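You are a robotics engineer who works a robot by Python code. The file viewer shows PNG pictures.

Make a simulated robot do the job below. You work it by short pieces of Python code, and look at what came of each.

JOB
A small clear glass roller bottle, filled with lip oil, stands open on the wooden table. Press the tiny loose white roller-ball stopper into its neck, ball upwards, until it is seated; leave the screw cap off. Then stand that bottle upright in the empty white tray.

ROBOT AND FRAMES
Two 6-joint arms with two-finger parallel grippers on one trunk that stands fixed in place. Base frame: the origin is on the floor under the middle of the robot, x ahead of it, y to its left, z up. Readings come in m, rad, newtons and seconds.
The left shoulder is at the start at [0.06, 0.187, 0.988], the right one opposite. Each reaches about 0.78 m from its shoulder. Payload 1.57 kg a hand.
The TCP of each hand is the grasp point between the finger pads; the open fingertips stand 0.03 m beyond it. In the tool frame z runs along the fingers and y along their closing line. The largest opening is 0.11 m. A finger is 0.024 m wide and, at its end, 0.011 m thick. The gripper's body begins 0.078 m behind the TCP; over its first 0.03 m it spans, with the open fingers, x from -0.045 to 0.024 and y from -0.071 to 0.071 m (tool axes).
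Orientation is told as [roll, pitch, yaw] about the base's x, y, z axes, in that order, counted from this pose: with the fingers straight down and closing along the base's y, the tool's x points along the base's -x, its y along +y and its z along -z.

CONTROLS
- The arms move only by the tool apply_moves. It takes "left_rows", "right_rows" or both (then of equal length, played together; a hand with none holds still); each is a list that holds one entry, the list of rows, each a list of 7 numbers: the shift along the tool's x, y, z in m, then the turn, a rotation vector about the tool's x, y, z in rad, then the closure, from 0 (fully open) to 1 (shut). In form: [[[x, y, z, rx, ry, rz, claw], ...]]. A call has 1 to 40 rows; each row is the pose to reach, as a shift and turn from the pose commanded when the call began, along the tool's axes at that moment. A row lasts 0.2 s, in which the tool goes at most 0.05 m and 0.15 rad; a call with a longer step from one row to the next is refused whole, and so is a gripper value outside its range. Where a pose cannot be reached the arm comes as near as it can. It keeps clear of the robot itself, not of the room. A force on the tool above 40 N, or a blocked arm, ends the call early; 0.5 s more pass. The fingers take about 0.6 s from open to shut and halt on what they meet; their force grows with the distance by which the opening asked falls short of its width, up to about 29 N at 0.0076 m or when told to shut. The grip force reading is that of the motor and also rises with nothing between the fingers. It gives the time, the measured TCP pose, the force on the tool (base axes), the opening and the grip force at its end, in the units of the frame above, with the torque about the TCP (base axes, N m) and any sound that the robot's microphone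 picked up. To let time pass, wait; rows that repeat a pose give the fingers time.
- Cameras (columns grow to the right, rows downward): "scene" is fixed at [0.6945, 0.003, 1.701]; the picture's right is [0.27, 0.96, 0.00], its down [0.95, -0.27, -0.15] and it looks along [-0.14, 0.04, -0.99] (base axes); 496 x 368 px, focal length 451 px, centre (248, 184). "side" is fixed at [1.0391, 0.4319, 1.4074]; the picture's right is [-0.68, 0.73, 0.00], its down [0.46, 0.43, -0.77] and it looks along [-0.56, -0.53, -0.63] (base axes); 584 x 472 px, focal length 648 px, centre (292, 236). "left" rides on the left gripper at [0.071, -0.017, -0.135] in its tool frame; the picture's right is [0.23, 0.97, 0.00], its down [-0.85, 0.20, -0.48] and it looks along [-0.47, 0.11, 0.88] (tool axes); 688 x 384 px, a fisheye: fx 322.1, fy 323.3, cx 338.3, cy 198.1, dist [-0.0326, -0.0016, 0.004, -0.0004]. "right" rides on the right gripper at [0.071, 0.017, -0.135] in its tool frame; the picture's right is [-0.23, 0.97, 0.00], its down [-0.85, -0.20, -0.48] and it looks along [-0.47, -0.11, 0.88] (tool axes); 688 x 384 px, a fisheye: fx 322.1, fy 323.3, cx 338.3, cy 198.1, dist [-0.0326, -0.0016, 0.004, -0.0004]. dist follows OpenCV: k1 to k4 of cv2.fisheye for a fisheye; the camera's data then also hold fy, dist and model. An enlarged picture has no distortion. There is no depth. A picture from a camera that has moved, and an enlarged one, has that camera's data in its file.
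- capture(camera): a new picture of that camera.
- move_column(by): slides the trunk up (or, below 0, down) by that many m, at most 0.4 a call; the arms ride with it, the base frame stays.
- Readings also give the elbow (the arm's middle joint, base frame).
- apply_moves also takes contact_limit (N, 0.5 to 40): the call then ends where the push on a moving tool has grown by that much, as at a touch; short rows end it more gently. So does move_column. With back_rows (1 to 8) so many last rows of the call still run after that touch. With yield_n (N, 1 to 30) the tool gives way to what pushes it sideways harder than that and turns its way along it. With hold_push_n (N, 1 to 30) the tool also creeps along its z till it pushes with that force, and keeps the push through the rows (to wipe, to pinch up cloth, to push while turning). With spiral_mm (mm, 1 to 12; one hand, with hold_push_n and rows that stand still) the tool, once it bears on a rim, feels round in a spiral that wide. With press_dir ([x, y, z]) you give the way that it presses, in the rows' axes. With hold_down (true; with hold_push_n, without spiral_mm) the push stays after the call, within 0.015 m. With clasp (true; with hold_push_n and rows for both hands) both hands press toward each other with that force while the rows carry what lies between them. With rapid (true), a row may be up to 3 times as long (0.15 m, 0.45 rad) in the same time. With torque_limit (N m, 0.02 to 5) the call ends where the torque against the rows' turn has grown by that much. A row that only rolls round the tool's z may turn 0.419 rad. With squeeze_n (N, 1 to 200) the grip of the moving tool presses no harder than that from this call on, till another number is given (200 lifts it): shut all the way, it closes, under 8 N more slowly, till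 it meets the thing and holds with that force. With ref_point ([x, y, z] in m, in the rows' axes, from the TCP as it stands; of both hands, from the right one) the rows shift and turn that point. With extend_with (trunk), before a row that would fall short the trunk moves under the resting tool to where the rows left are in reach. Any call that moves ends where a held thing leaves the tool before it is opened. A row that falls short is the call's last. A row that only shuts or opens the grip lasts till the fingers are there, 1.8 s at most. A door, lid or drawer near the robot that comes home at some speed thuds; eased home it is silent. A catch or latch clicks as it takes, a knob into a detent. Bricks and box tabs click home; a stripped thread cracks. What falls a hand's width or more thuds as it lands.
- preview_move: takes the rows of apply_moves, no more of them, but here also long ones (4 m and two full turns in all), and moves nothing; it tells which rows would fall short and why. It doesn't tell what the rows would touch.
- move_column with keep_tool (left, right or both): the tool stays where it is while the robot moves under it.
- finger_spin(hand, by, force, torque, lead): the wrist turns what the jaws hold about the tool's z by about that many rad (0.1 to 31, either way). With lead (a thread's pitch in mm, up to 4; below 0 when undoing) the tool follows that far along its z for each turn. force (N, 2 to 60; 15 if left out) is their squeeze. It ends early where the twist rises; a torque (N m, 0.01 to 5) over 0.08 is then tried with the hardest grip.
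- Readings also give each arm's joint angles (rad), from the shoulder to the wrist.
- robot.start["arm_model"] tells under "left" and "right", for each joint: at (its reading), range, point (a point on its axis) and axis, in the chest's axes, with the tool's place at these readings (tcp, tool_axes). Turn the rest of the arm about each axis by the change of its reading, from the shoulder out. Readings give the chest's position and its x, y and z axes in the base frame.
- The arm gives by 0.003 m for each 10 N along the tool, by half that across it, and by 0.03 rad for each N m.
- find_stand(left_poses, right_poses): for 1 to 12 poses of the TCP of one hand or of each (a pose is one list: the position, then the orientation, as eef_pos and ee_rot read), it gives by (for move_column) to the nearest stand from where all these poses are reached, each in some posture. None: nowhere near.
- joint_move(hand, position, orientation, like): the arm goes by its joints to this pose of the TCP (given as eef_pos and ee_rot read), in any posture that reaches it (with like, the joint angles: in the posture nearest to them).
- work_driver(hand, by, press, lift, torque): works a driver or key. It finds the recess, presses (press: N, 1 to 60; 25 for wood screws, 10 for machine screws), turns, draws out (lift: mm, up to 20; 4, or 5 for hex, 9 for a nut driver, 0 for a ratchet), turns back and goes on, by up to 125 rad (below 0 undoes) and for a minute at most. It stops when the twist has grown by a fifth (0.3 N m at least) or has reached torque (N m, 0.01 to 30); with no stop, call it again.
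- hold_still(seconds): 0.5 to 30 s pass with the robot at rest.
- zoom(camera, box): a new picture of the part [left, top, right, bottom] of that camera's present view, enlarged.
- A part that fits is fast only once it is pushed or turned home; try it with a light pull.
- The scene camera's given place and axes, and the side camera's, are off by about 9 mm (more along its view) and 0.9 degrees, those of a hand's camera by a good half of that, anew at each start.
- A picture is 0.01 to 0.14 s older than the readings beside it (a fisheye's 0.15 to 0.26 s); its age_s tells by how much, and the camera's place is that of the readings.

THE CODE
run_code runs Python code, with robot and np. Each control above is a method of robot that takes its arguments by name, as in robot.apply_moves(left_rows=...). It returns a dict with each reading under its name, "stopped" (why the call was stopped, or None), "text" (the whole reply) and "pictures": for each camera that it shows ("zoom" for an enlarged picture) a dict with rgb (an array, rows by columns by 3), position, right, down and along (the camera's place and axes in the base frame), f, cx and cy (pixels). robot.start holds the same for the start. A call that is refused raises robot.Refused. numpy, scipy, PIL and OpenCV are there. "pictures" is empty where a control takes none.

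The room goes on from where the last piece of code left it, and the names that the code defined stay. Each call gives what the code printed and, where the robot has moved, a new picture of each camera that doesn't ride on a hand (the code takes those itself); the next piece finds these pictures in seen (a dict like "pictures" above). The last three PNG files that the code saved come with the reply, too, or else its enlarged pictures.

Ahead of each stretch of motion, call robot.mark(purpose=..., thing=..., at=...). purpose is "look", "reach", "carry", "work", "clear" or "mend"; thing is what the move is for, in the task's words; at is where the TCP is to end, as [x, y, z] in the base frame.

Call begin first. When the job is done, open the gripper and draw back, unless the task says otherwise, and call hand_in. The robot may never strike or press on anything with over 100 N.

Request:
begin()

```text
The code runs in /workdir/runs/start0.
time_s: 0.0
left_eef_pos: [0.4763, 0.2168, 1.0745]
left_ee_rot: [0.001, 0.0, 0.0]
left_wrist_force: [0.5, 0.9, 0.3]
left_ft_torque: [-0.02, 0.03, 0.04]
left_width: 0.11
left_grip_force: 0.1
left_joint angles: [0.066, 0.606, 0.0, 0.623, 0.0, 1.909, -0.066]
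left_elbow: [0.2496, 0.2008, 1.2058]
right_eef_pos: [0.4163, -0.1678, 0.9869]
right_ee_rot: [0.0, 0.002, 0.0]
right_wrist_force: [0.2, 0.3, -0.5]
right_ft_torque: [0.02, 0.0, 0.02]
right_width: 0.11
right_grip_force: 0.0
right_joint angles: [-0.058, 0.248, 0.0, 1.555, 0.0, 1.339, 0.058]
right_elbow: [0.1598, -0.1799, 1.2574]
trunk travel left (down, up): [-0.516, 0.474]
chest position: [0.0011, 0.0007, 0.987]
chest axes: [[1.0, 0.0, -0.0014], [0.0, 1.0, -0.0001], [0.0014, 0.0001, 1.0]]
at 0 s; pictures: scene, side
```

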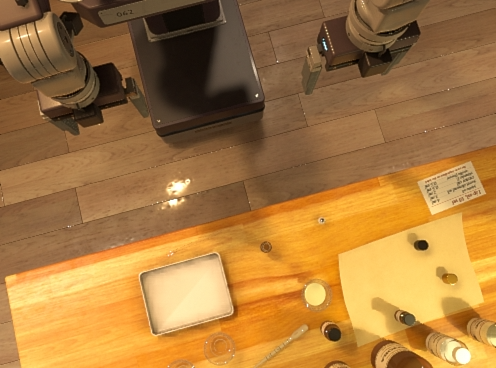

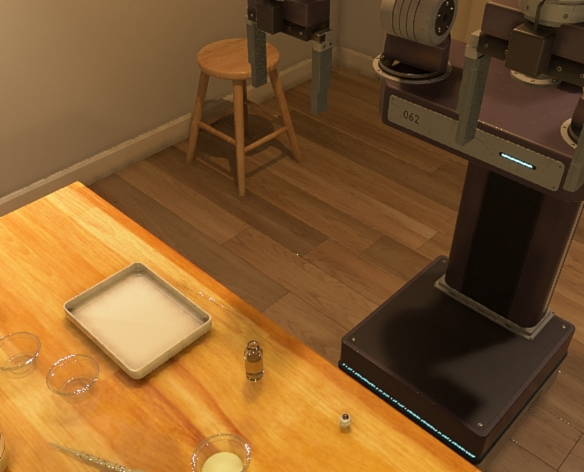

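```python
from PIL import Image
print(robot.start.keys())
for k,v in robot.start.items():
    if k not in('pictures',): print(k, v)
def sv(p,name):
    Image.fromarray(p['rgb']).save(name)
z1=robot.zoom(camera='side',box=[220,325,290,395]); sv(z1['pictures']['zoom'],'a.png')
z2=robot.zoom(camera='side',box=[320,400,370,445]); sv(z2['pictures']['zoom'],'b.png')
z3=robot.zoom(camera='scene',box=[245,195,345,270]); sv(z3['pictures']['zoom'],'c.png')
for z in (z1,z2,z3):
    print({k:(v if k!='rgb' else v.shape) for k,v in z['pictures']['zoom'].items()})
```

```text
dict_keys(['stopped', 'text', 'time_s', 'left_eef_pos', 'left_ee_rot', 'left_wrist_force', 'left_ft_torque', 'left_width', 'left_grip_force', 'left_joint angles', 'left_elbow', 'right_eef_pos', 'right_ee_rot', 'right_wrist_force', 'right_ft_torque', 'right_width', 'right_grip_force', 'right_joint angles', 'right_elbow', 'trunk travel left (down, up)', 'chest position', 'chest axes', 'pictures', 'arm_model'])
stopped None
text time_s: 0.0
left_eef_pos: [0.4763, 0.2168, 1.0745]
left_ee_rot: [0.001, 0.0, 0.0]
left_wrist_force: [0.5, 0.9, 0.3]
left_ft_torque: [-0.02, 0.03, 0.04]
left_width: 0.11
left_grip_force: 0.1
left_joint angles: [0.066, 0.606, 0.0, 0.623, 0.0, 1.909, -0.066]
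left_elbow: [0.2496, 0.2008, 1.2058]
right_eef_pos: [0.4163, -0.1678, 0.9869]
right_ee_rot: [0.0, 0.002, 0.0]
right_wrist_force: [0.2, 0.3, -0.5]
right_ft_torque: [0.02, 0.0, 0.02]
right_width: 0.11
right_grip_force: 0.0
right_joint angles: [-0.058, 0.248, 0.0, 1.555, 0.0, 1.339, 0.058]
right_elbow: [0.1598, -0.1799, 1.2574]
trunk travel left (down, up): [-0.516, 0.474]
chest position: [0.0011, 0.0007, 0.987]
chest axes: [[1.0, 0.0, -0.0014], [0.0, 1.0, -0.0001], [0.0014, 0.0001, 1.0]]
time_s 0.0
left_eef_pos [0.4763, 0.2168, 1.0745]
left_ee_rot [0.001, 0.0, 0.0]
left_wrist_force [0.5, 0.9, 0.3]
left_ft_torque [-0.02, 0.03, 0.04]
left_width 0.11
left_grip_force 0.1
left_joint angles [0.066, 0.606, 0.0, 0.623, 0.0, 1.909, -0.066]
left_elbow [0.2496, 0.2008, 1.2058]
right_eef_pos [0.4163, -0.1678, 0.9869]
right_ee_rot [0.0, 0.002, 0.0]
right_wrist_force [0.2, 0.3, -0.5]
right_ft_torque [0.02, 0.0, 0.02]
right_width 0.11
right_grip_force 0.0
right_joint angles [-0.058, 0.248, 0.0, 1.555, 0.0, 1.339, 0.058]
right_elbow [0.1598, -0.1799, 1.2574]
trunk travel left (down, up) [-0.516, 0.474]
chest position [0.0011, 0.0007, 0.987]
chest axes [[1.0, 0.0, -0.0014], [0.0, 1.0, -0.0001], [0.0014, 0.0001, 1.0]]
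arm_model {'left': {'at': [0.06632, 0.60563, 0.0, 0.62396, -0.00087, 1.90991, -0.06615], 'range': [[-2.25147, 2.25147], [-0.31416, 2.70526], [0.0, 0.0], [0.03491, 2.56563], [-2.86234, 2.86234], [-0.95993, 2.00713], [-3.00197, 3.00197]], 'point': [[0.0588, 0.1873, -0.0996], [0.0586, 0.1873, 0.0004], [0.1072, 0.1905, 0.071], [0.248, 0.1998, 0.2166], [0.3124, 0.2041, 0.275], [0.473, 0.2147, 0.3324], [0.4733, 0.2148, 0.2624]], 'axis': [[-0.0014, -0.0001, 1.0], [-0.0662, 0.9978, 0.0], [0.0, 0.0, 0.0], [-0.0662, 0.9978, 0.0], [-0.9398, -0.0623, -0.3359], [-0.0665, 0.9978, 0.0008], [-0.0033, -0.0011, 1.0]], 'slides': [False, False, False, False, False, False, False], 'tcp': [0.4738, 0.215, 0.0894], 'tool_axes': [[-1.0, -0.0003, -0.0033], [-0.0003, 1.0, 0.0011], [0.0033, 0.0011, -1.0]]}, 'right': {'at': [-0.05777, 0.24749, 0.0, 1.55579, -0.00035, 1.33779, 0.05812], 'range': [[-2.25147, 2.25147], [-0.31416, 2.70526], [0.0, 0.0], [0.03491, 2.56563], [-2.86234, 2.86234], [-0.95993, 2.00713], [-3.00197, 3.00197]], 'point': [[0.0588, -0.1875, -0.0996], [0.0586, -0.1875, 0.0004], [0.0795, -0.1863, 0.0835], [0.1604, -0.1816, 0.2693], [0.2462, -0.1766, 0.2834], [0.4123, -0.167, 0.2443], [0.4124, -0.167, 0.1743]], 'axis': [[0.0014, 0.0001, -1.0], [-0.0578, 0.9983, 0.0], [0.0, 0.0, 0.0], [-0.0578, 0.9983, 0.0], [0.9718, 0.0562, -0.2291], [-0.0579, 0.9983, -0.0004], [0.0018, -0.0002, -1.0]], 'slides': [False, False, False, False, False, False, False], 'tcp': [0.4127, -0.1671, 0.0013], 'tool_axes': [[-1.0, 0.0002, -0.0018], [0.0002, 1.0, -0.0002], [0.0018, -0.0002, -1.0]]}}
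{'position': array([1.0391, 0.4319, 1.4074]), 'right': array([-0.6847,  0.7288,  0.    ]), 'down': array([ 0.4607,  0.4327, -0.7749]), 'along': array([-0.5648, -0.5306, -0.632 ]), 'f': 4372.1, 'cx': 541.5, 'cy': -600.1, 'age_s': 0.023, 'rgb': (472, 584, 3)}
{'position': array([1.0391, 0.4319, 1.4074]), 'right': array([-0.6847,  0.7288,  0.    ]), 'down': array([ 0.4607,  0.4327, -0.7749]), 'along': array([-0.5648, -0.5306, -0.632 ]), 'f': 6801.0, 'cx': -263.9, 'cy': -1720.2, 'age_s': 0.023, 'rgb': (472, 584, 3)}
{'position': array([0.6945, 0.003 , 1.701 ]), 'right': array([0.2735, 0.9619, 0.    ]), 'down': array([ 0.9515, -0.2705, -0.1468]), 'along': array([-0.1412,  0.0402, -0.9892]), 'f': 2211.6, 'cx': 17.4, 'cy': -54.0, 'age_s': 0.034, 'rgb': (368, 496, 3)}
at 0 s; pictures: a.png, b.png, c.png
```

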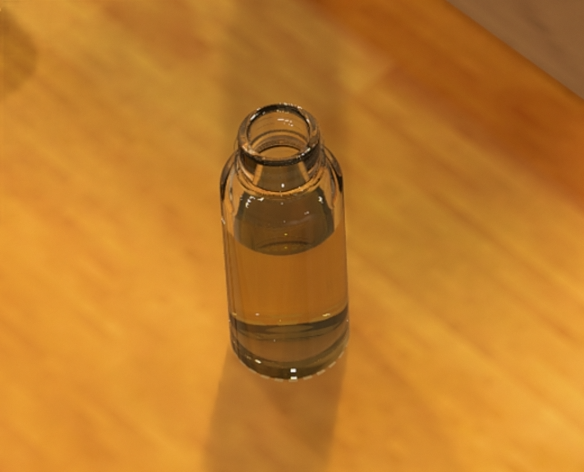

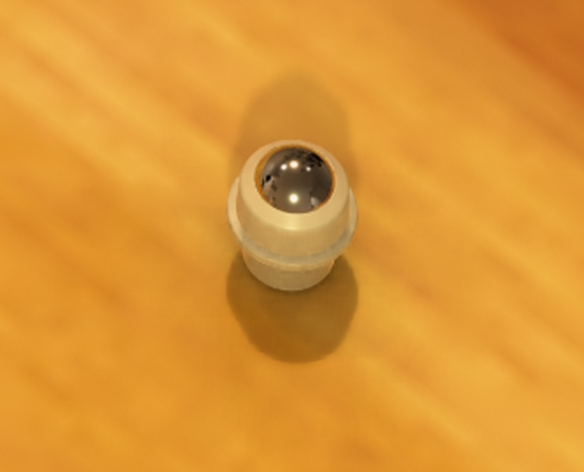

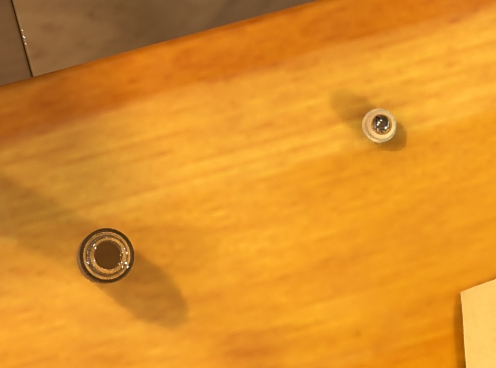

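```python
import cv2
from scipy.spatial.transform import Rotation as Rot
def ray(p,u,v):
    if 'dist' in p and p.get('dist') is not None:
        K=np.array([[p['f'],0,p['cx']],[0,p.get('fy',p['f']),p['cy']],[0,0,1]])
        x,y=cv2.fisheye.undistortPoints(np.array([[[u,v]]],float),K,np.array(p['dist'],float)).ravel()
    else:
        x=(u-p['cx'])/p['f']; y=(v-p['cy'])/p['f']
    d=np.array(p['along'])+x*np.array(p['right'])+y*np.array(p['down'])
    return np.array(p['position']),d/np.linalg.norm(d)
def tri(*rays):
    A=np.zeros((3,3));b=np.zeros(3)
    for o,d in rays:
        M=np.eye(3)-np.outer(d,d);A+=M;b+=M@o
    X=np.linalg.solve(A,b)
    return X,[np.linalg.norm((np.eye(3)-np.outer(d,d))@(X-o)) for o,d in rays]
def onz(r,z):
    o,d=r; return o+d*(z-o[2])/d[2]
def proj(p,X):
    d=np.array(X)-p['position']; z=d@p['along']
    return np.array([p['cx']+p['f']*(d@p['right'])/z, p['cy']+p['f']*(d@p['down'])/z])
np.set_printoptions(precision=4,suppress=True)
A,B,C=[z['pictures']['zoom'] for z in (z1,z2,z3)]
print('bottle mouth',tri(ray(A,279,133),ray(C,107,255)))
print('ball',tri(ray(B,296,180),ray(C,381,123)))
S=robot.start['pictures']['scene'];D=robot.start['pictures']['side']
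for a,b in [((140,273),(137,263)),((219,252),(212,320)),((234,313),(137,379)),((153,336),(64,306))]:
    print(tri(ray(S,*a),ray(D,*b)))
L=robot.capture(camera='left')['pictures'];R=robot.capture(camera='right')['pictures']
print({k:(v if k!='rgb' else v.shape) for k,v in L['left'].items()})
sv(L['left'],'a.png');sv(R['right'],'b.png')
z4=robot.zoom(camera='scene',box=[0,130,496,368]); sv(z4['pictures']['zoom'],'c.png')
```

```text
bottle mouth (array([0.6949, 0.041 , 0.8164]), [np.float64(0.0026920932791628686), np.float64(0.0026920932791628994)])
ball (array([0.6737, 0.1688, 0.7737]), [np.float64(0.003019680392520076), np.float64(0.0030196803925200515)])
(array([ 0.6776, -0.2178,  0.7789]), [np.float64(0.00017824861499609218), np.float64(0.00017824861499602504)])
(array([ 0.6795, -0.0531,  0.7793]), [np.float64(0.0014342050167992317), np.float64(0.0014342050167991814)])
(array([ 0.8029, -0.0559,  0.7676]), [np.float64(0.003212589027568765), np.float64(0.00321258902756884)])
(array([ 0.8003, -0.2206,  0.7787]), [np.float64(0.0029977593029009274), np.float64(0.0029977593029009626)])
{'position': array([0.4049, 0.2001, 1.21  ]), 'right': array([-0.2278,  0.9737,  0.0014]), 'down': array([0.855 , 0.1993, 0.4789]), 'along': array([ 0.466 ,  0.1103, -0.8779]), 'f': 322.1, 'cx': 338.3, 'cy': 198.1, 'fy': 323.3, 'dist': array([-0.0326, -0.0016,  0.004 , -0.0004]), 'model': 'fisheye', 'age_s': 0.249, 'rgb': (384, 688, 3)}
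at 0 s; pictures: a.png, b.png, c.png
```

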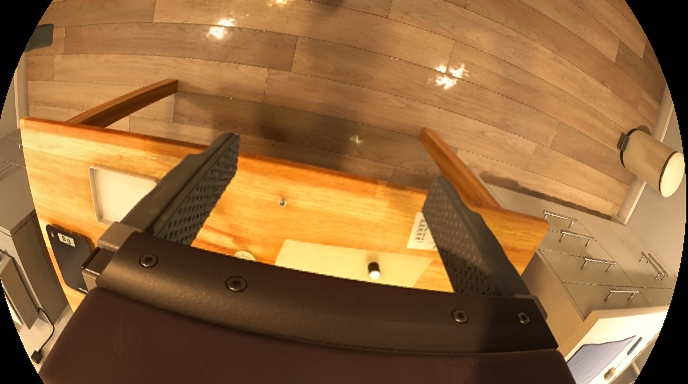

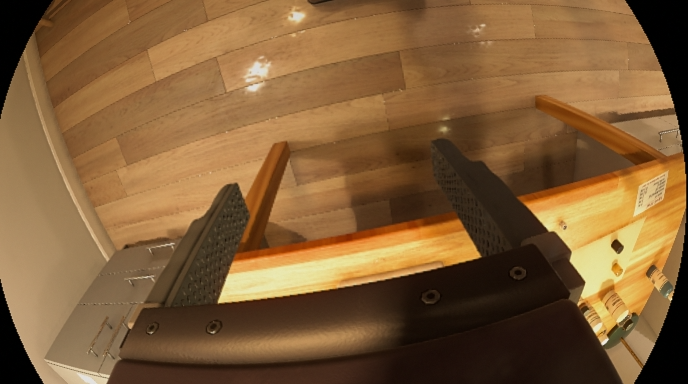

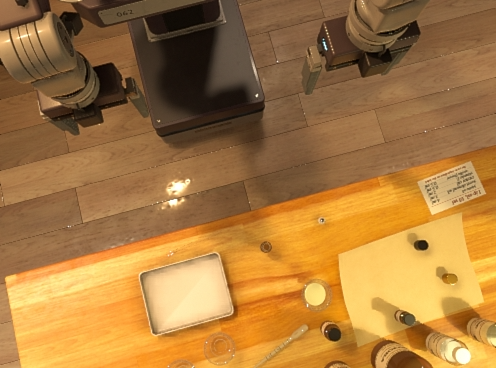

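```python
def zm(cam,box,name=None):
    p=robot.zoom(camera=cam,box=[int(round(b)) for b in box])['pictures']['zoom']
    if name: sv(p,name)
    return p
F1=zm('side',[235,20,345,125],'a.png')
F2=zm('left',[130,110,290,250],'b.png')
F3=zm('scene',[125,235,260,345],'c.png')
for uv in [(10,277),(250,212),(495,146)]:
    print(onz(ray(S,*uv),0.76))
for uv in [(80,182),(250,307),(470,470)]:
    print(onz(ray(D,*uv),0.76))
```

```text
[ 0.6121 -0.4803  0.76  ]
[0.6183 0.0291 0.76  ]
[0.6256 0.5715 0.76  ]
[ 0.6064 -0.4864  0.76  ]
[ 0.6146 -0.0471  0.76  ]
[0.6226 0.3081 0.76  ]
at 0 s; pictures: a.png, b.png, c.png
```

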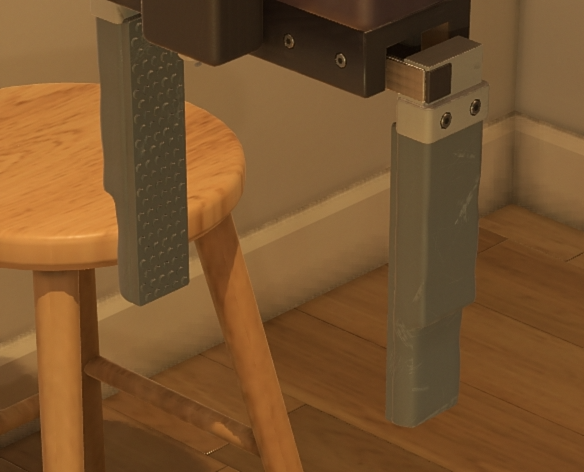

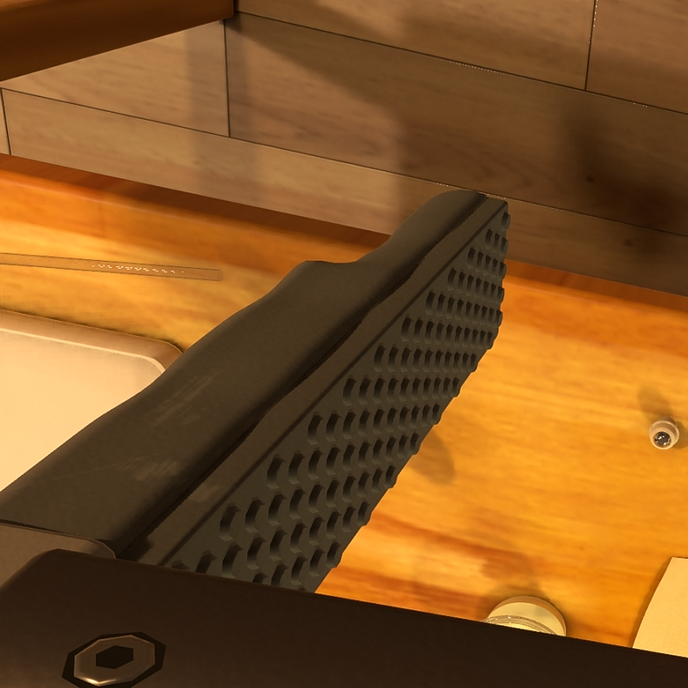

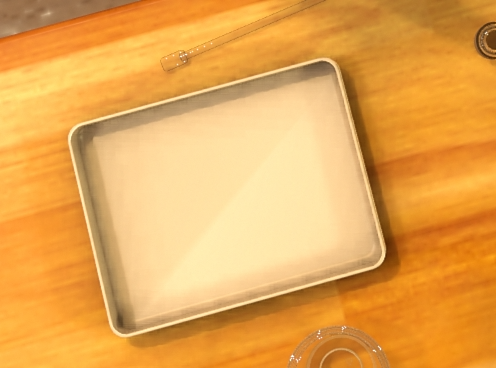

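```python
def overlay(p,circles,name,scale=2,crop=None,lines=[]):
    im=cv2.resize(p['rgb'],None,fx=scale,fy=scale,interpolation=cv2.INTER_CUBIC).copy()
    for c,r,col in circles:
        t=np.linspace(0,2*np.pi,48,endpoint=False)
        for a in t:
            q=(proj(p,np.array(c)+r*np.array([np.cos(a),np.sin(a),0]))+0.5)*scale-0.5
            cv2.circle(im,(int(round(q[0])),int(round(q[1]))),1,col,-1)
    for a,b,col in lines:
        qa=(proj(p,a)+.5)*scale-.5;qb=(proj(p,b)+.5)*scale-.5
        cv2.line(im,tuple(int(round(x)) for x in qa),tuple(int(round(x)) for x in qb),col,1,cv2.LINE_AA)
    if crop: im=im[crop[1]*scale:crop[3]*scale,crop[0]*scale:crop[2]*scale]
    Image.fromarray(im).save(name)
ez=np.array([0,0,1.])
top=onz(ray(B,295.5,180),0.7737)
G=(0,255,0);Bl=(0,80,255);Rd=(255,0,0)
overlay(B,[(top,0.0042,G),(top-0.001*ez,0.006,Bl),(top-0.006*ez,0.0069,Rd),(top-0.0135*ez,0.005,G)],'a.png',4,[200,120,390,310])
overlay(B,[],'c.png',4,[200,120,390,310])
mouth=onz(ray(A,279,133),0.8164)
overlay(A,[(mouth,0.0053,G),(mouth,0.0072,Bl),(mouth-0.056*ez,0.0108,Rd)],'b.png',3,[190,85,380,395])
```

```text
at 0 s; pictures: a.png, c.png, b.png
```

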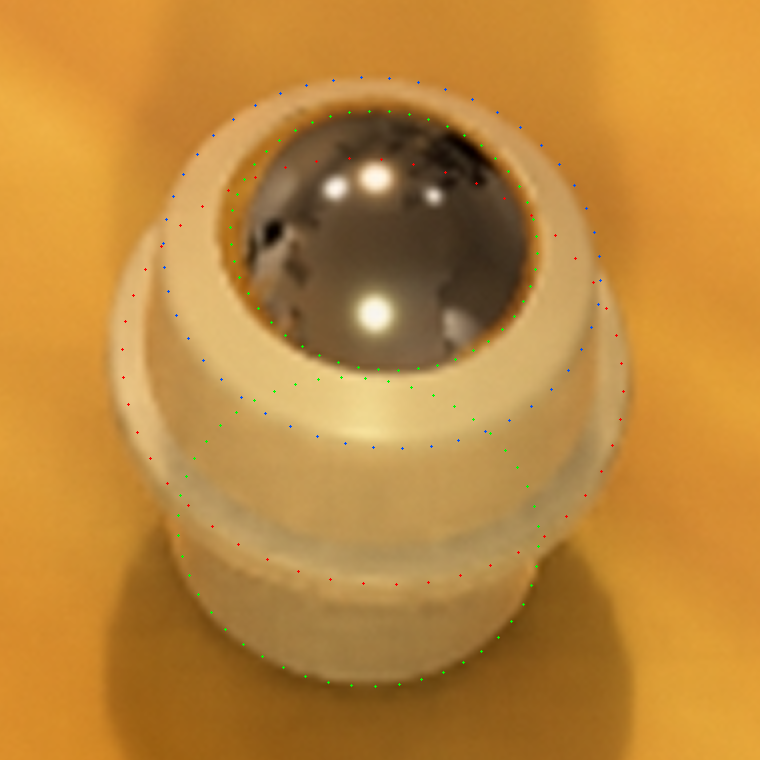

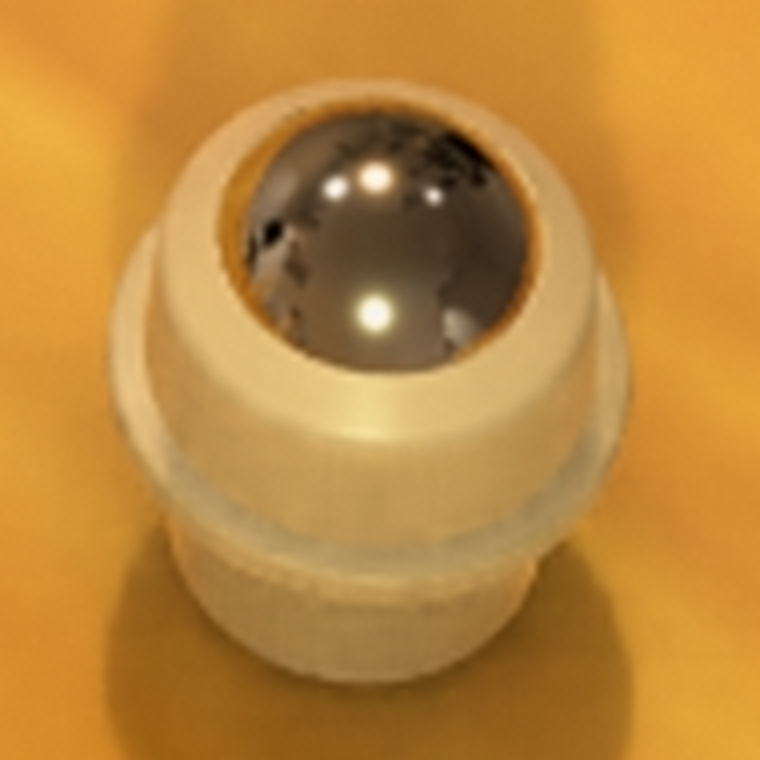

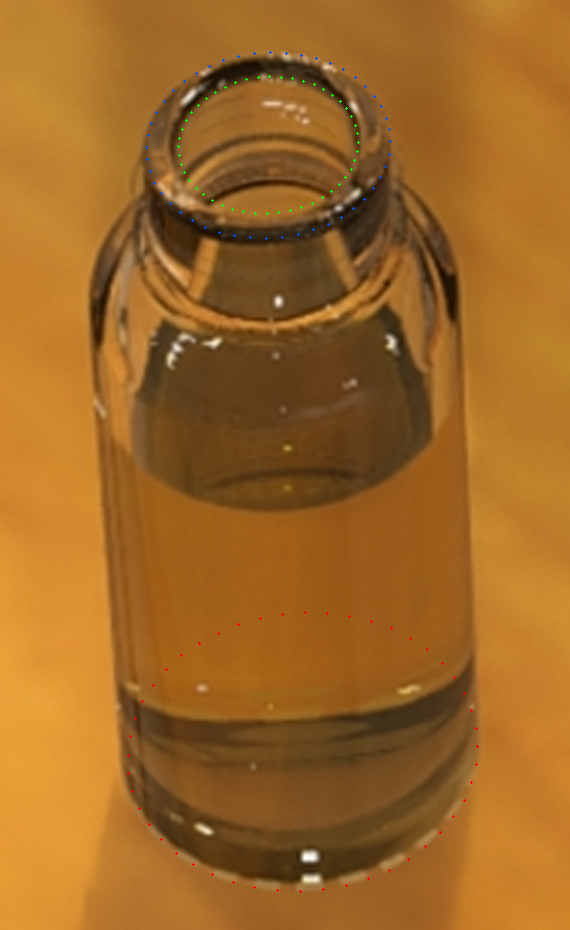

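```python
from scipy.optimize import least_squares
from scipy.spatial.transform import Slerp
R0=np.diag([-1.,1,-1])
def Rof(rpy): return Rot.from_euler('xyz',rpy).as_matrix()@R0
def rpy_of(R): return Rot.from_matrix(R@R0.T).as_euler('xyz')
def Rty(tilt,yaw): return Rof([0,-np.radians(tilt),np.radians(yaw)])
AM=robot.start['arm_model']; CH=np.array(robot.start['chest position'])
def fk(h,q,dz=0):
    m=AM[h]; T=np.eye(4); pts=[]
    for i in range(7):
        ax=np.array(m['axis'][i]); p=np.array(m['point'][i])
        pts.append((T@np.r_[p,1])[:3]+CH+dz*ez)
        if i==2: continue
        Ri=Rot.from_rotvec(ax/np.linalg.norm(ax)*(q[i]-m['at'][i])).as_matrix()
        Ti=np.eye(4);Ti[:3,:3]=Ri;Ti[:3,3]=p-Ri@p;T=T@Ti
    return (T@np.r_[m['tcp'],1])[:3]+CH+dz*ez, T[:3,:3]@np.array(m['tool_axes']).T, pts
idx=[0,1,3,4,5,6]
def ik(h,P,R,q0,dz=0):
    rg=np.array(AM[h]['range'])[idx]
    def f(x):
        q=np.zeros(7);q[idx]=x;p,r,_=fk(h,q,dz)
        return np.r_[p-P,0.2*Rot.from_matrix(r@R.T).as_rotvec()]
    s=least_squares(f,np.clip(np.array(q0)[idx],rg[:,0]+1e-4,rg[:,1]-1e-4),bounds=(rg[:,0],rg[:,1]))
    q=np.zeros(7);q[idx]=s.x
    return q,np.linalg.norm(s.fun)
def follow(h,poses,dz=0,q=None):
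    q=np.array(AM[h]['at']) if q is None else q;P,R,_=fk(h,q,dz)
    for P1,R1 in poses:
        sl=Slerp([0,1],Rot.from_matrix([R,R1]));w=0;mn=9
        for t in np.linspace(0,1,15):
            q,e=ik(h,P+(P1-P)*t,sl(t).as_matrix(),q,dz);w=max(w,e);mn=min(mn,abs(q[5]))
        print(h,q.round(2),'err',round(w,4),'min wrist',round(mn,2));P,R=P1,R1
st=np.array([0.674,0.169,0.769]);bm=np.array([0.695,0.041,0.818])
for dz in (0,-0.1):
  for tl,yl0,yl,tr,yr in [(70,-35,-45,60,50),(65,-35,-45,60,45)]:
    print(dz,tl,yl,tr,yr)
    off=np.array([0.012,0,0.025])
    follow('left',[(st-Rty(tl,yl0)@off,Rty(tl,yl0)),(bm-Rty(tl,yl)@off,Rty(tl,yl))],dz)
    o=np.array([0,0,0.012])
    follow('right',[(np.array([0.695,0.041,0.786])-Rty(tr,yr)@o,Rty(tr,yr)),(np.array([0.735,-0.137,0.788])-Rty(tr,30)@o,Rty(tr,30))],dz)
```

```text
0 70 -45 60 50
left [ 0.29  1.15  0.    1.46  2.    0.94 -2.63] err 0.0 min wrist 0.5
left [ 0.06  1.1   0.    1.32  1.9   0.84 -2.41] err 0.0 min wrist 0.84
right [-0.12  1.25  0.    1.01  1.59  0.64 -2.04] err 0.0 min wrist 0.43
right [ 0.12  1.21  0.    1.1   1.74  0.56 -2.13] err 0.0 min wrist 0.56
0 65 -45 60 45
left [ 0.27  1.11  0.    1.46  1.91  0.84 -2.54] err 0.0 min wrist 0.51
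left [ 0.05  1.07  0.    1.29  1.77  0.75 -2.27] err 0.0 min wrist 0.75
right [-0.15  1.2   0.    1.13  1.78  0.55 -2.17] err 0.0 min wrist 0.36
right [ 0.12  1.21  0.    1.1   1.74  0.56 -2.13] err 0.0 min wrist 0.55
-0.1 70 -45 60 50
left [ 0.29  0.89  0.    1.56  1.87  0.88 -2.43] err 0.0 min wrist 0.59
left [ 0.06  0.87  0.    1.34  1.71  0.79 -2.14] err 0.0 min wrist 0.79
right [-0.12  1.03  0.    1.06  1.36  0.65 -1.75] err 0.0 min wrist 0.54
right [ 0.12  0.98  0.    1.14  1.45  0.55 -1.79] err 0.0 min wrist 0.55
-0.1 65 -45 60 45
left [ 0.27  0.85  0.    1.52  1.74  0.79 -2.28] err 0.0 min wrist 0.6
left [ 0.05  0.86  0.    1.28  1.53  0.73 -1.95] err 0.0 min wrist 0.73
right [-0.15  0.97  0.    1.17  1.48  0.54 -1.82] err 0.0 min wrist 0.45
right [ 0.12  0.98  0.    1.14  1.45  0.55 -1.79] err 0.0 min wrist 0.54
at 0 s; pictures: none, as the robot has not moved
```

```python
cmd={h:[np.array(robot.start[h+'_eef_pos']),Rof(robot.start[h+'_ee_rot']),0.0] for h in('left','right')}
def row(h,P,R,c):
    P0,Rr,_=cmd[h]
    return [float(x) for x in np.r_[Rr.T@(P-P0),Rot.from_matrix(Rr.T@R).as_rotvec(),c]]
def cl(w): return 1-w/0.11
for tl,yl0,yl,tr,yr in [(70,-35,-45,60,50),(70,-35,-55,65,55)]:
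    off=np.array([0.012,0,0.025]);o=np.array([0,0,0.015])
    RL0,RL,RR=Rty(tl,yl0),Rty(tl,yl),Rty(tr,yr)
    gp=np.array([0.695,0.041,0.786])
    lr=[row('left',st-RL0@off+0.04*ez,RL0,0.6),row('left',st-RL0@off,RL0,0.88),row('left',st-RL0@off+0.07*ez,RL0,0.88),row('left',bm-RL@off+0.02*ez,RL,0.88),row('left',bm-RL@off-0.005*ez,RL,0.88)]
    rr=[row('right',gp-RR@o-0.07*RR[:,2],RR,0.55)]+[row('right',gp-RR@o,RR,0.8)]*4
    print(robot.preview_move(left_rows=[lr],right_rows=[rr])['text'])
Z=zm('scene',[150,190,350,338],'a.png')
Z2=zm('side',[150,260,400,472],'b.png')
```

```text
every row is in reach
every row is in reach
at 0 s; pictures: scene, side, a.png, b.png
```

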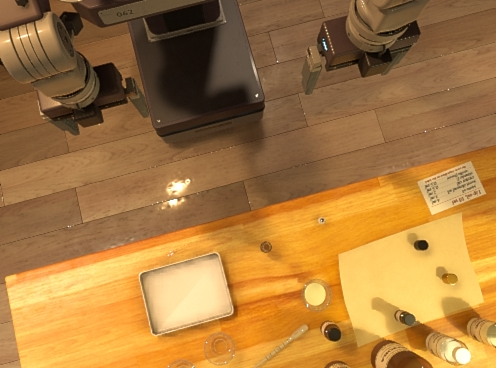

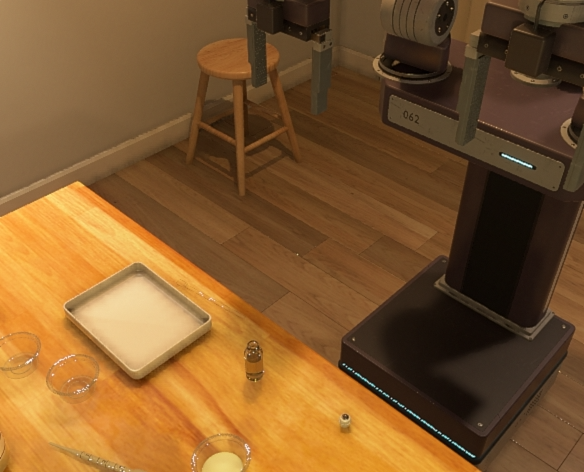

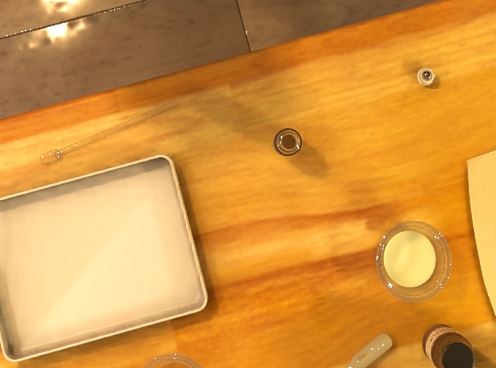

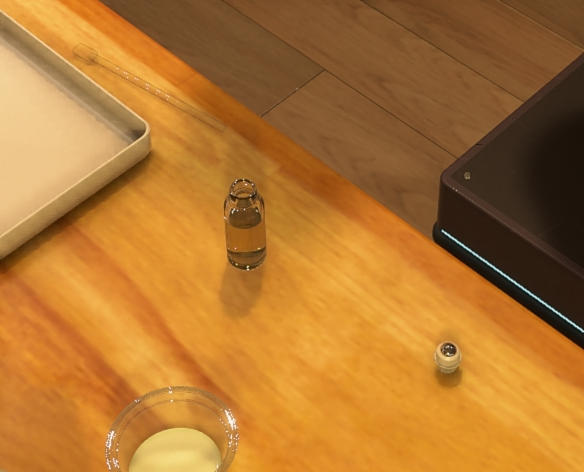

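```python
def ease(n):
    t=np.arange(1,n+1)/n
    return 0.5*t+0.5*(3*t**2-2*t**3)
def bez(pts,t):
    pts=[np.array(p,float) for p in pts]
    while len(pts)>1: pts=[a+(b-a)*t for a,b in zip(pts[:-1],pts[1:])]
    return pts[0]
def path(h,P,R=None,c=None,n=5,via=[],start=None):
    P0,Rr,c0=start if start is not None else cmd[h]
    R=Rr if R is None else R; c=c0 if c is None else c
    sl=Slerp([0,1],Rot.from_matrix([Rr,R]))
    return [[bez([P0]+via+[P],t),sl(min(t,1)).as_matrix(),c0+(c-c0)*t] for t in ease(n)]
last=None
def go(left=None,right=None,preview=False,**kw):
    global last
    a={}
    if left: a['left_rows']=[[row('left',*x) for x in left]]
    if right: a['right_rows']=[[row('right',*x) for x in right]]
    if preview:
        t=robot.preview_move(**a)['text'];print(t);return t
    r=robot.apply_moves(**a,**kw); last=r
    if left: cmd['left']=list(left[-1])
    if right: cmd['right']=list(right[-1])
    print(r['text']); 
    if r['stopped']: print('STOPPED',r['stopped'])
    return r
RL=Rty(70,-50);RR=Rty(62,52)
offL=np.array([0.009,0,0.024])
PL=np.array([0.674,0.169,0.771])-RL@offL-0.04*RL[:,2]+0.015*ez
PR=np.array([0.695,0.041,0.786])-0.07*RR[:,2]
lp=path('left',PL,RL,cl(0.034),14,via=[PL-0.07*RL[:,2]+0.04*ez])
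rp=path('right',PR,RR,cl(0.05),14,via=[PR-0.08*RR[:,2]+0.01*ez])
t=go(lp,rp,preview=True)
if t.startswith('every row'):
    robot.mark(purpose='reach',thing='roller-ball stopper (left hand) and roller bottle (right hand)',at=[float(x) for x in PL])
    go(lp,rp)
    print(PL,rpy_of(RL),PR,rpy_of(RR))
    L1=robot.capture(camera='left')['pictures']['left'];R1=robot.capture(camera='right')['pictures']['right']
    sv(L1,'a.png');sv(R1,'b.png')
```

```text
every row is in reach
time_s: 4.0
left_eef_pos: [0.6372, 0.2118, 0.8174]
left_ee_rot: [-0.005, -1.223, -0.865]
left_wrist_force: [-0.6, 0.1, -0.1]
left_ft_torque: [-0.01, 0.0, 0.02]
left_width: 0.034
left_grip_force: 0.0
left_joint angles: [0.433, 1.183, 0.0, 1.215, 1.522, 1.138, -2.342]
left_elbow: [0.3113, 0.3032, 1.0633]
right_eef_pos: [0.6558, -0.0047, 0.8208]
right_ee_rot: [0.0, -1.08, 0.902]
right_wrist_force: [-0.2, -0.1, 0.4]
right_ft_torque: [0.01, -0.02, 0.02]
right_width: 0.05
right_grip_force: 0.1
right_joint angles: [-0.03, 1.063, 0.0, 1.332, 1.716, 0.752, -2.279]
right_elbow: [0.3279, -0.1826, 1.0958]
left joints allow a turn about the tool's z of: [0.524, -5.236]
right joints allow a turn about the tool's z of: [5.236, -0.698]
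trunk travel left (down, up): [-0.516, 0.474]
chest position: [0.0015, 0.0003, 0.9874]
chest axes: [[1.0, 0.0, -0.0022], [0.0, 1.0, -0.0006], [0.0022, 0.0006, 1.0]]
[0.6373 0.2127 0.8163] [-0.     -1.2217 -0.8727] [ 0.6569 -0.0077  0.8189] [-0.     -1.0821  0.9076]
at 4 s; pictures: scene, side, a.png, b.png
```

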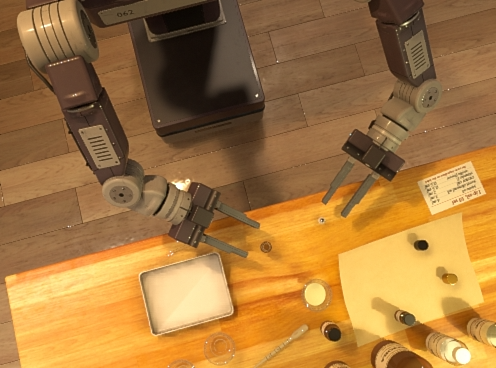

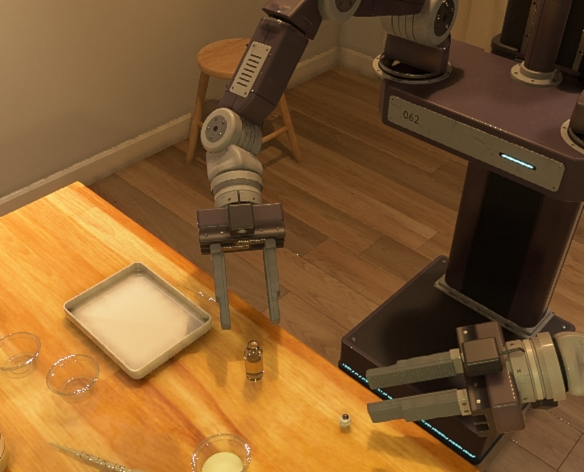

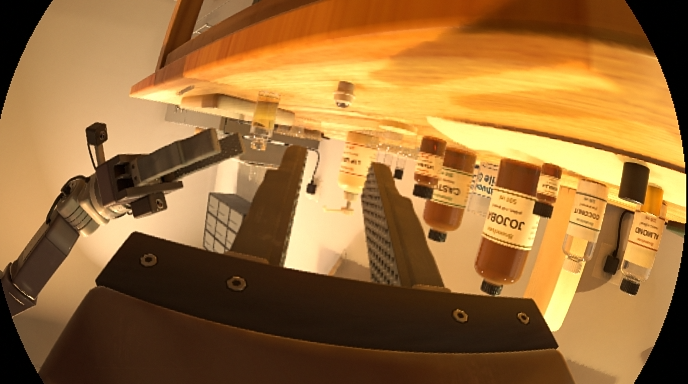

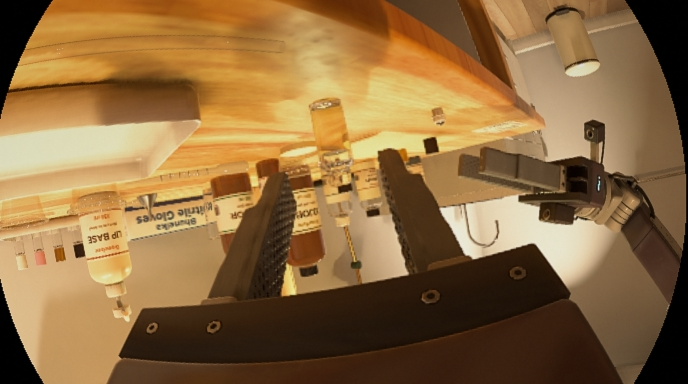

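```python
M1=dict(last)
def sv2(p,name,rot=False,scale=1):
    im=p['rgb']
    if scale!=1: im=cv2.resize(im,None,fx=scale,fy=scale,interpolation=cv2.INTER_CUBIC)
    Image.fromarray(im[::-1,::-1] if rot else im).save(name)
Ll=zm('left',[275,70,395,190],'a.png')
Sl=zm('scene',[305,185,365,230]);sv2(Sl,'b.png',scale=2)
Dl=zm('side',[330,360,420,436]);sv2(Dl,'c.png',scale=2)
for p in (Ll,Sl,Dl): print({k:(v if k!='rgb' else v.shape) for k,v in p.items()})
```

```text
{'position': array([0.5275, 0.3165, 0.7971]), 'right': array([ 0.6938,  0.6873, -0.2151]), 'down': array([0.0512, 0.2509, 0.9666]), 'along': array([ 0.7184, -0.6816,  0.1389]), 'f': 1709.1, 'cx': 362.9, 'cy': 730.6, 'age_s': 0.224, 'rgb': (688, 688, 3)}
{'position': array([0.6945, 0.003 , 1.701 ]), 'right': array([0.2735, 0.9619, 0.    ]), 'down': array([ 0.9515, -0.2705, -0.1468]), 'along': array([-0.1412,  0.0402, -0.9892]), 'f': 3686.0, 'cx': -463.5, 'cy': -8.2, 'age_s': 0.042, 'rgb': (368, 496, 3)}
{'position': array([1.0391, 0.4319, 1.4074]), 'right': array([-0.6847,  0.7288,  0.    ]), 'down': array([ 0.4607,  0.4327, -0.7749]), 'along': array([-0.5648, -0.5306, -0.632 ]), 'f': 4026.9, 'cx': -223.5, 'cy': -770.1, 'age_s': 0.032, 'rgb': (472, 584, 3)}
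at 4 s; pictures: a.png, b.png, c.png
```

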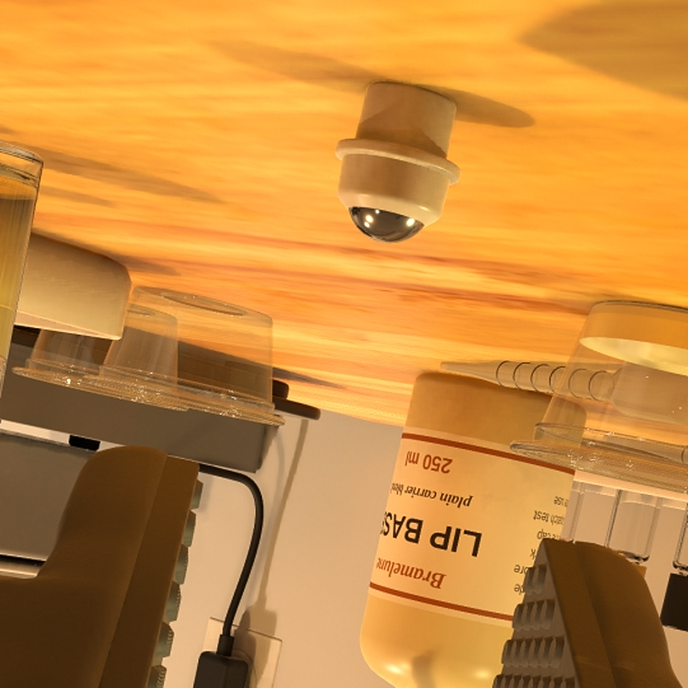

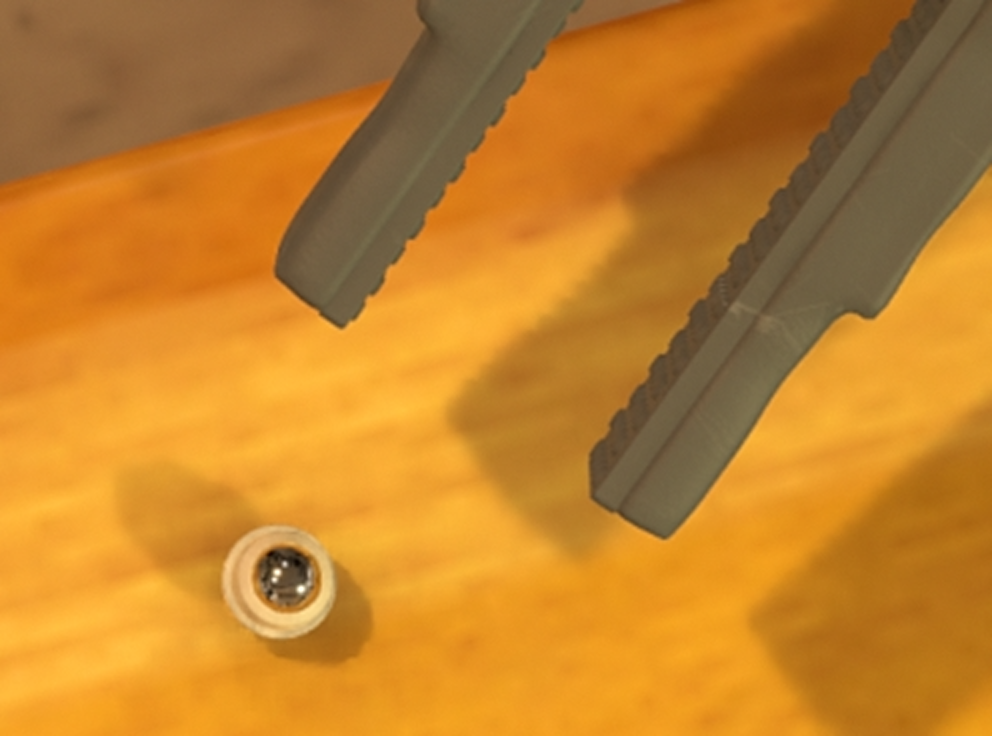

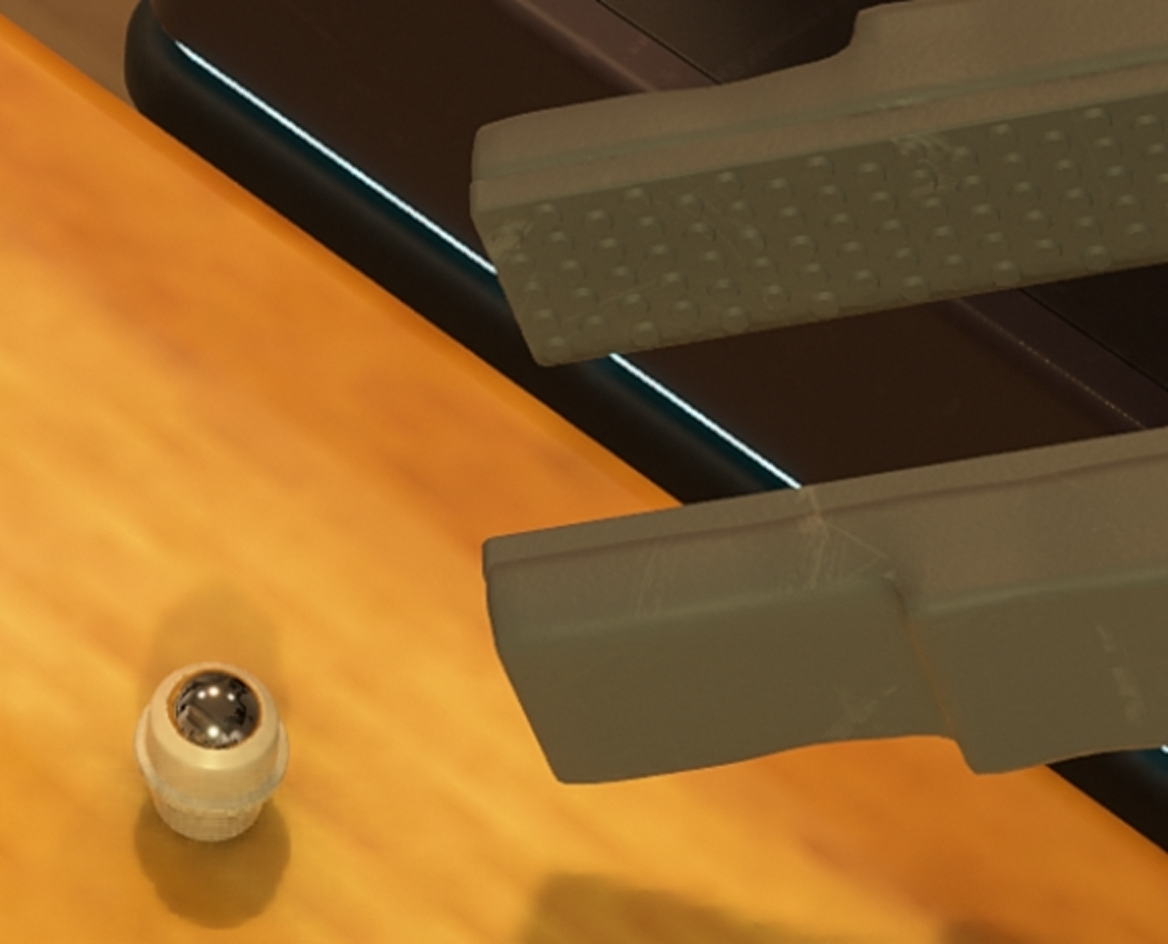

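```python
Rr_=zm('right',[265,75,405,215],'a.png')
Sr=zm('scene',[225,215,290,263]);sv2(Sr,'b.png',scale=2)
Dr=zm('side',[200,303,300,385]);sv2(Dr,'c.png',scale=2)
for p in (Rr_,Sr,Dr): print({k:(v if k!='rgb' else v.shape) for k,v in p.items()})
```

```text
{'position': array([ 0.5465, -0.1143,  0.8215]), 'right': array([-0.698 ,  0.6878,  0.1991]), 'down': array([ 0.1432, -0.1382,  0.9799]), 'along': array([ 0.7016,  0.7126, -0.002 ]), 'f': 1469.4, 'cx': 360.9, 'cy': 606.8, 'age_s': 0.183, 'rgb': (688, 688, 3)}
{'position': array([0.6945, 0.003 , 1.701 ]), 'right': array([0.2735, 0.9619, 0.    ]), 'down': array([ 0.9515, -0.2705, -0.1468]), 'along': array([-0.1412,  0.0402, -0.9892]), 'f': 3439.4, 'cx': 175.5, 'cy': -235.7, 'age_s': 0.042, 'rgb': (368, 496, 3)}
{'position': array([1.0391, 0.4319, 1.4074]), 'right': array([-0.6847,  0.7288,  0.    ]), 'down': array([ 0.4607,  0.4327, -0.7749]), 'along': array([-0.5648, -0.5306, -0.632 ]), 'f': 3732.3, 'cx': 533.8, 'cy': -385.7, 'age_s': 0.032, 'rgb': (472, 584, 3)}
at 4 s; pictures: a.png, b.png, c.png
```

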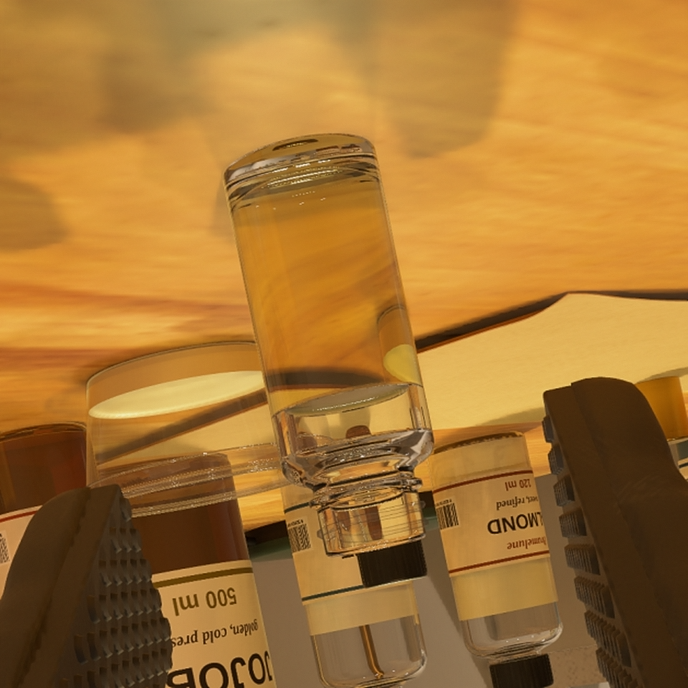

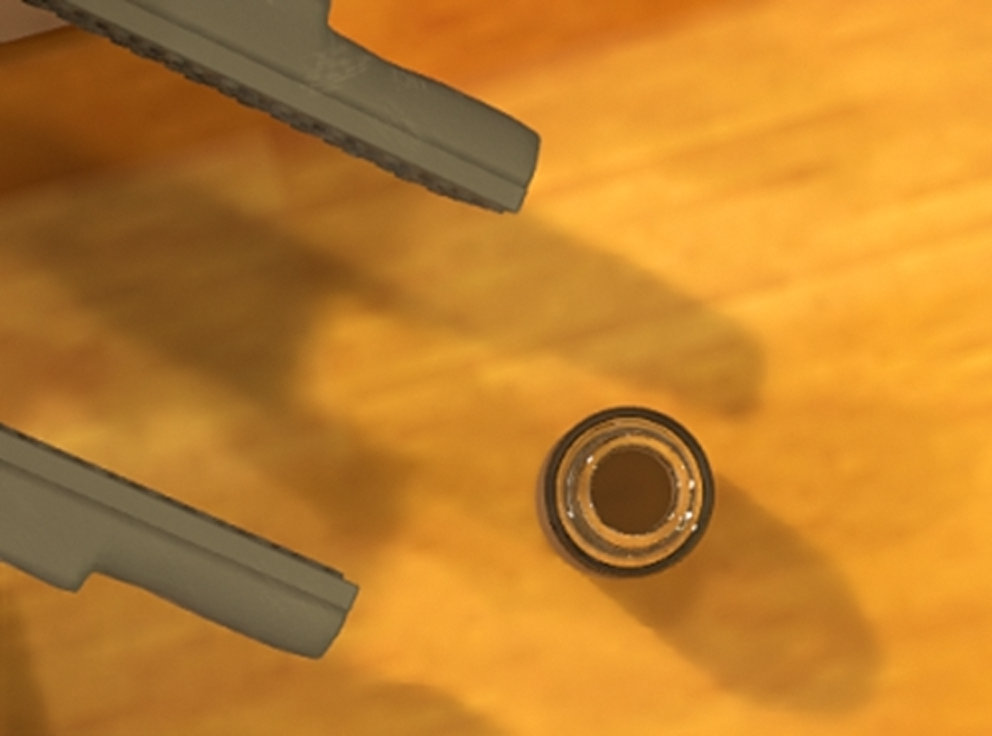

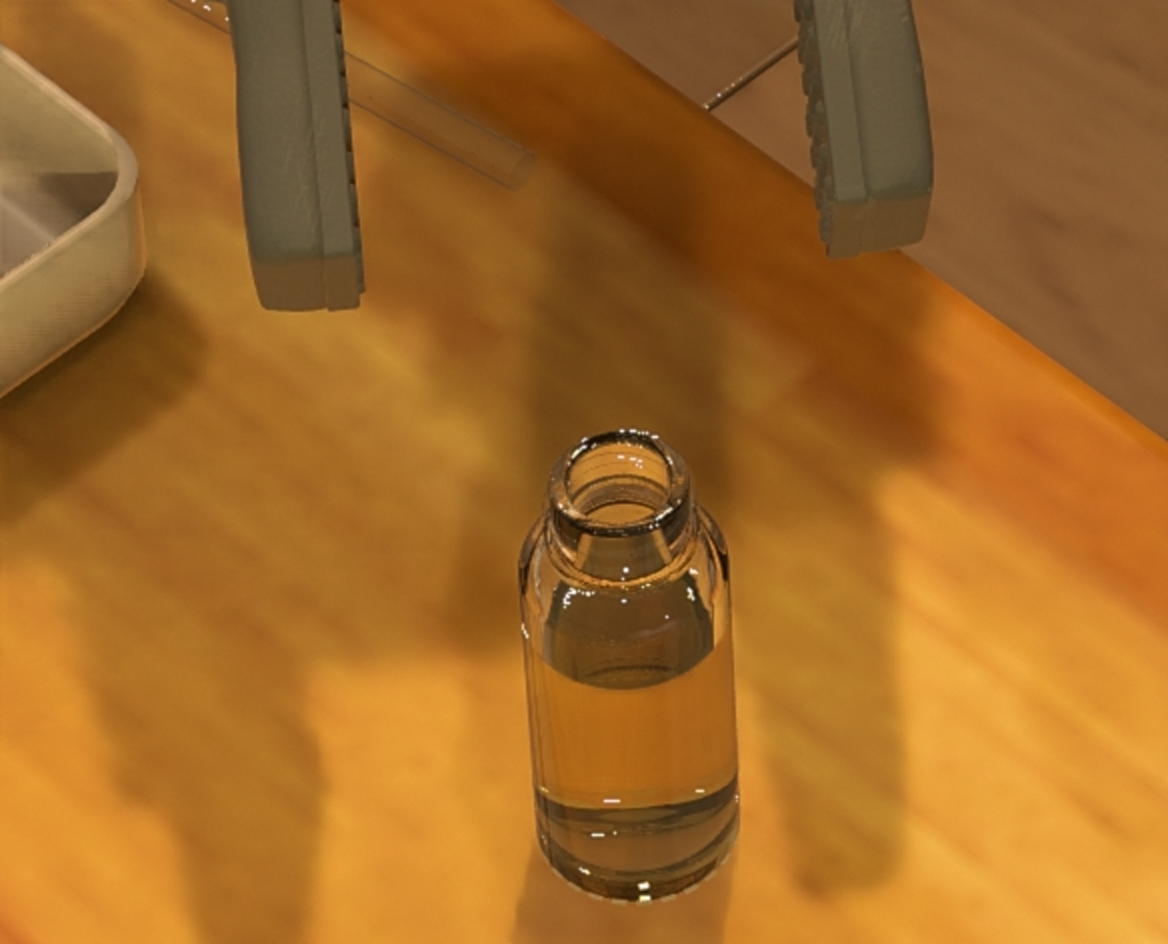

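```python
Rl=zm('right',[410,95,510,195],'a.png')
Lr=zm('left',[205,80,295,170],'b.png')
```

```text
at 4 s; pictures: a.png, b.png
```

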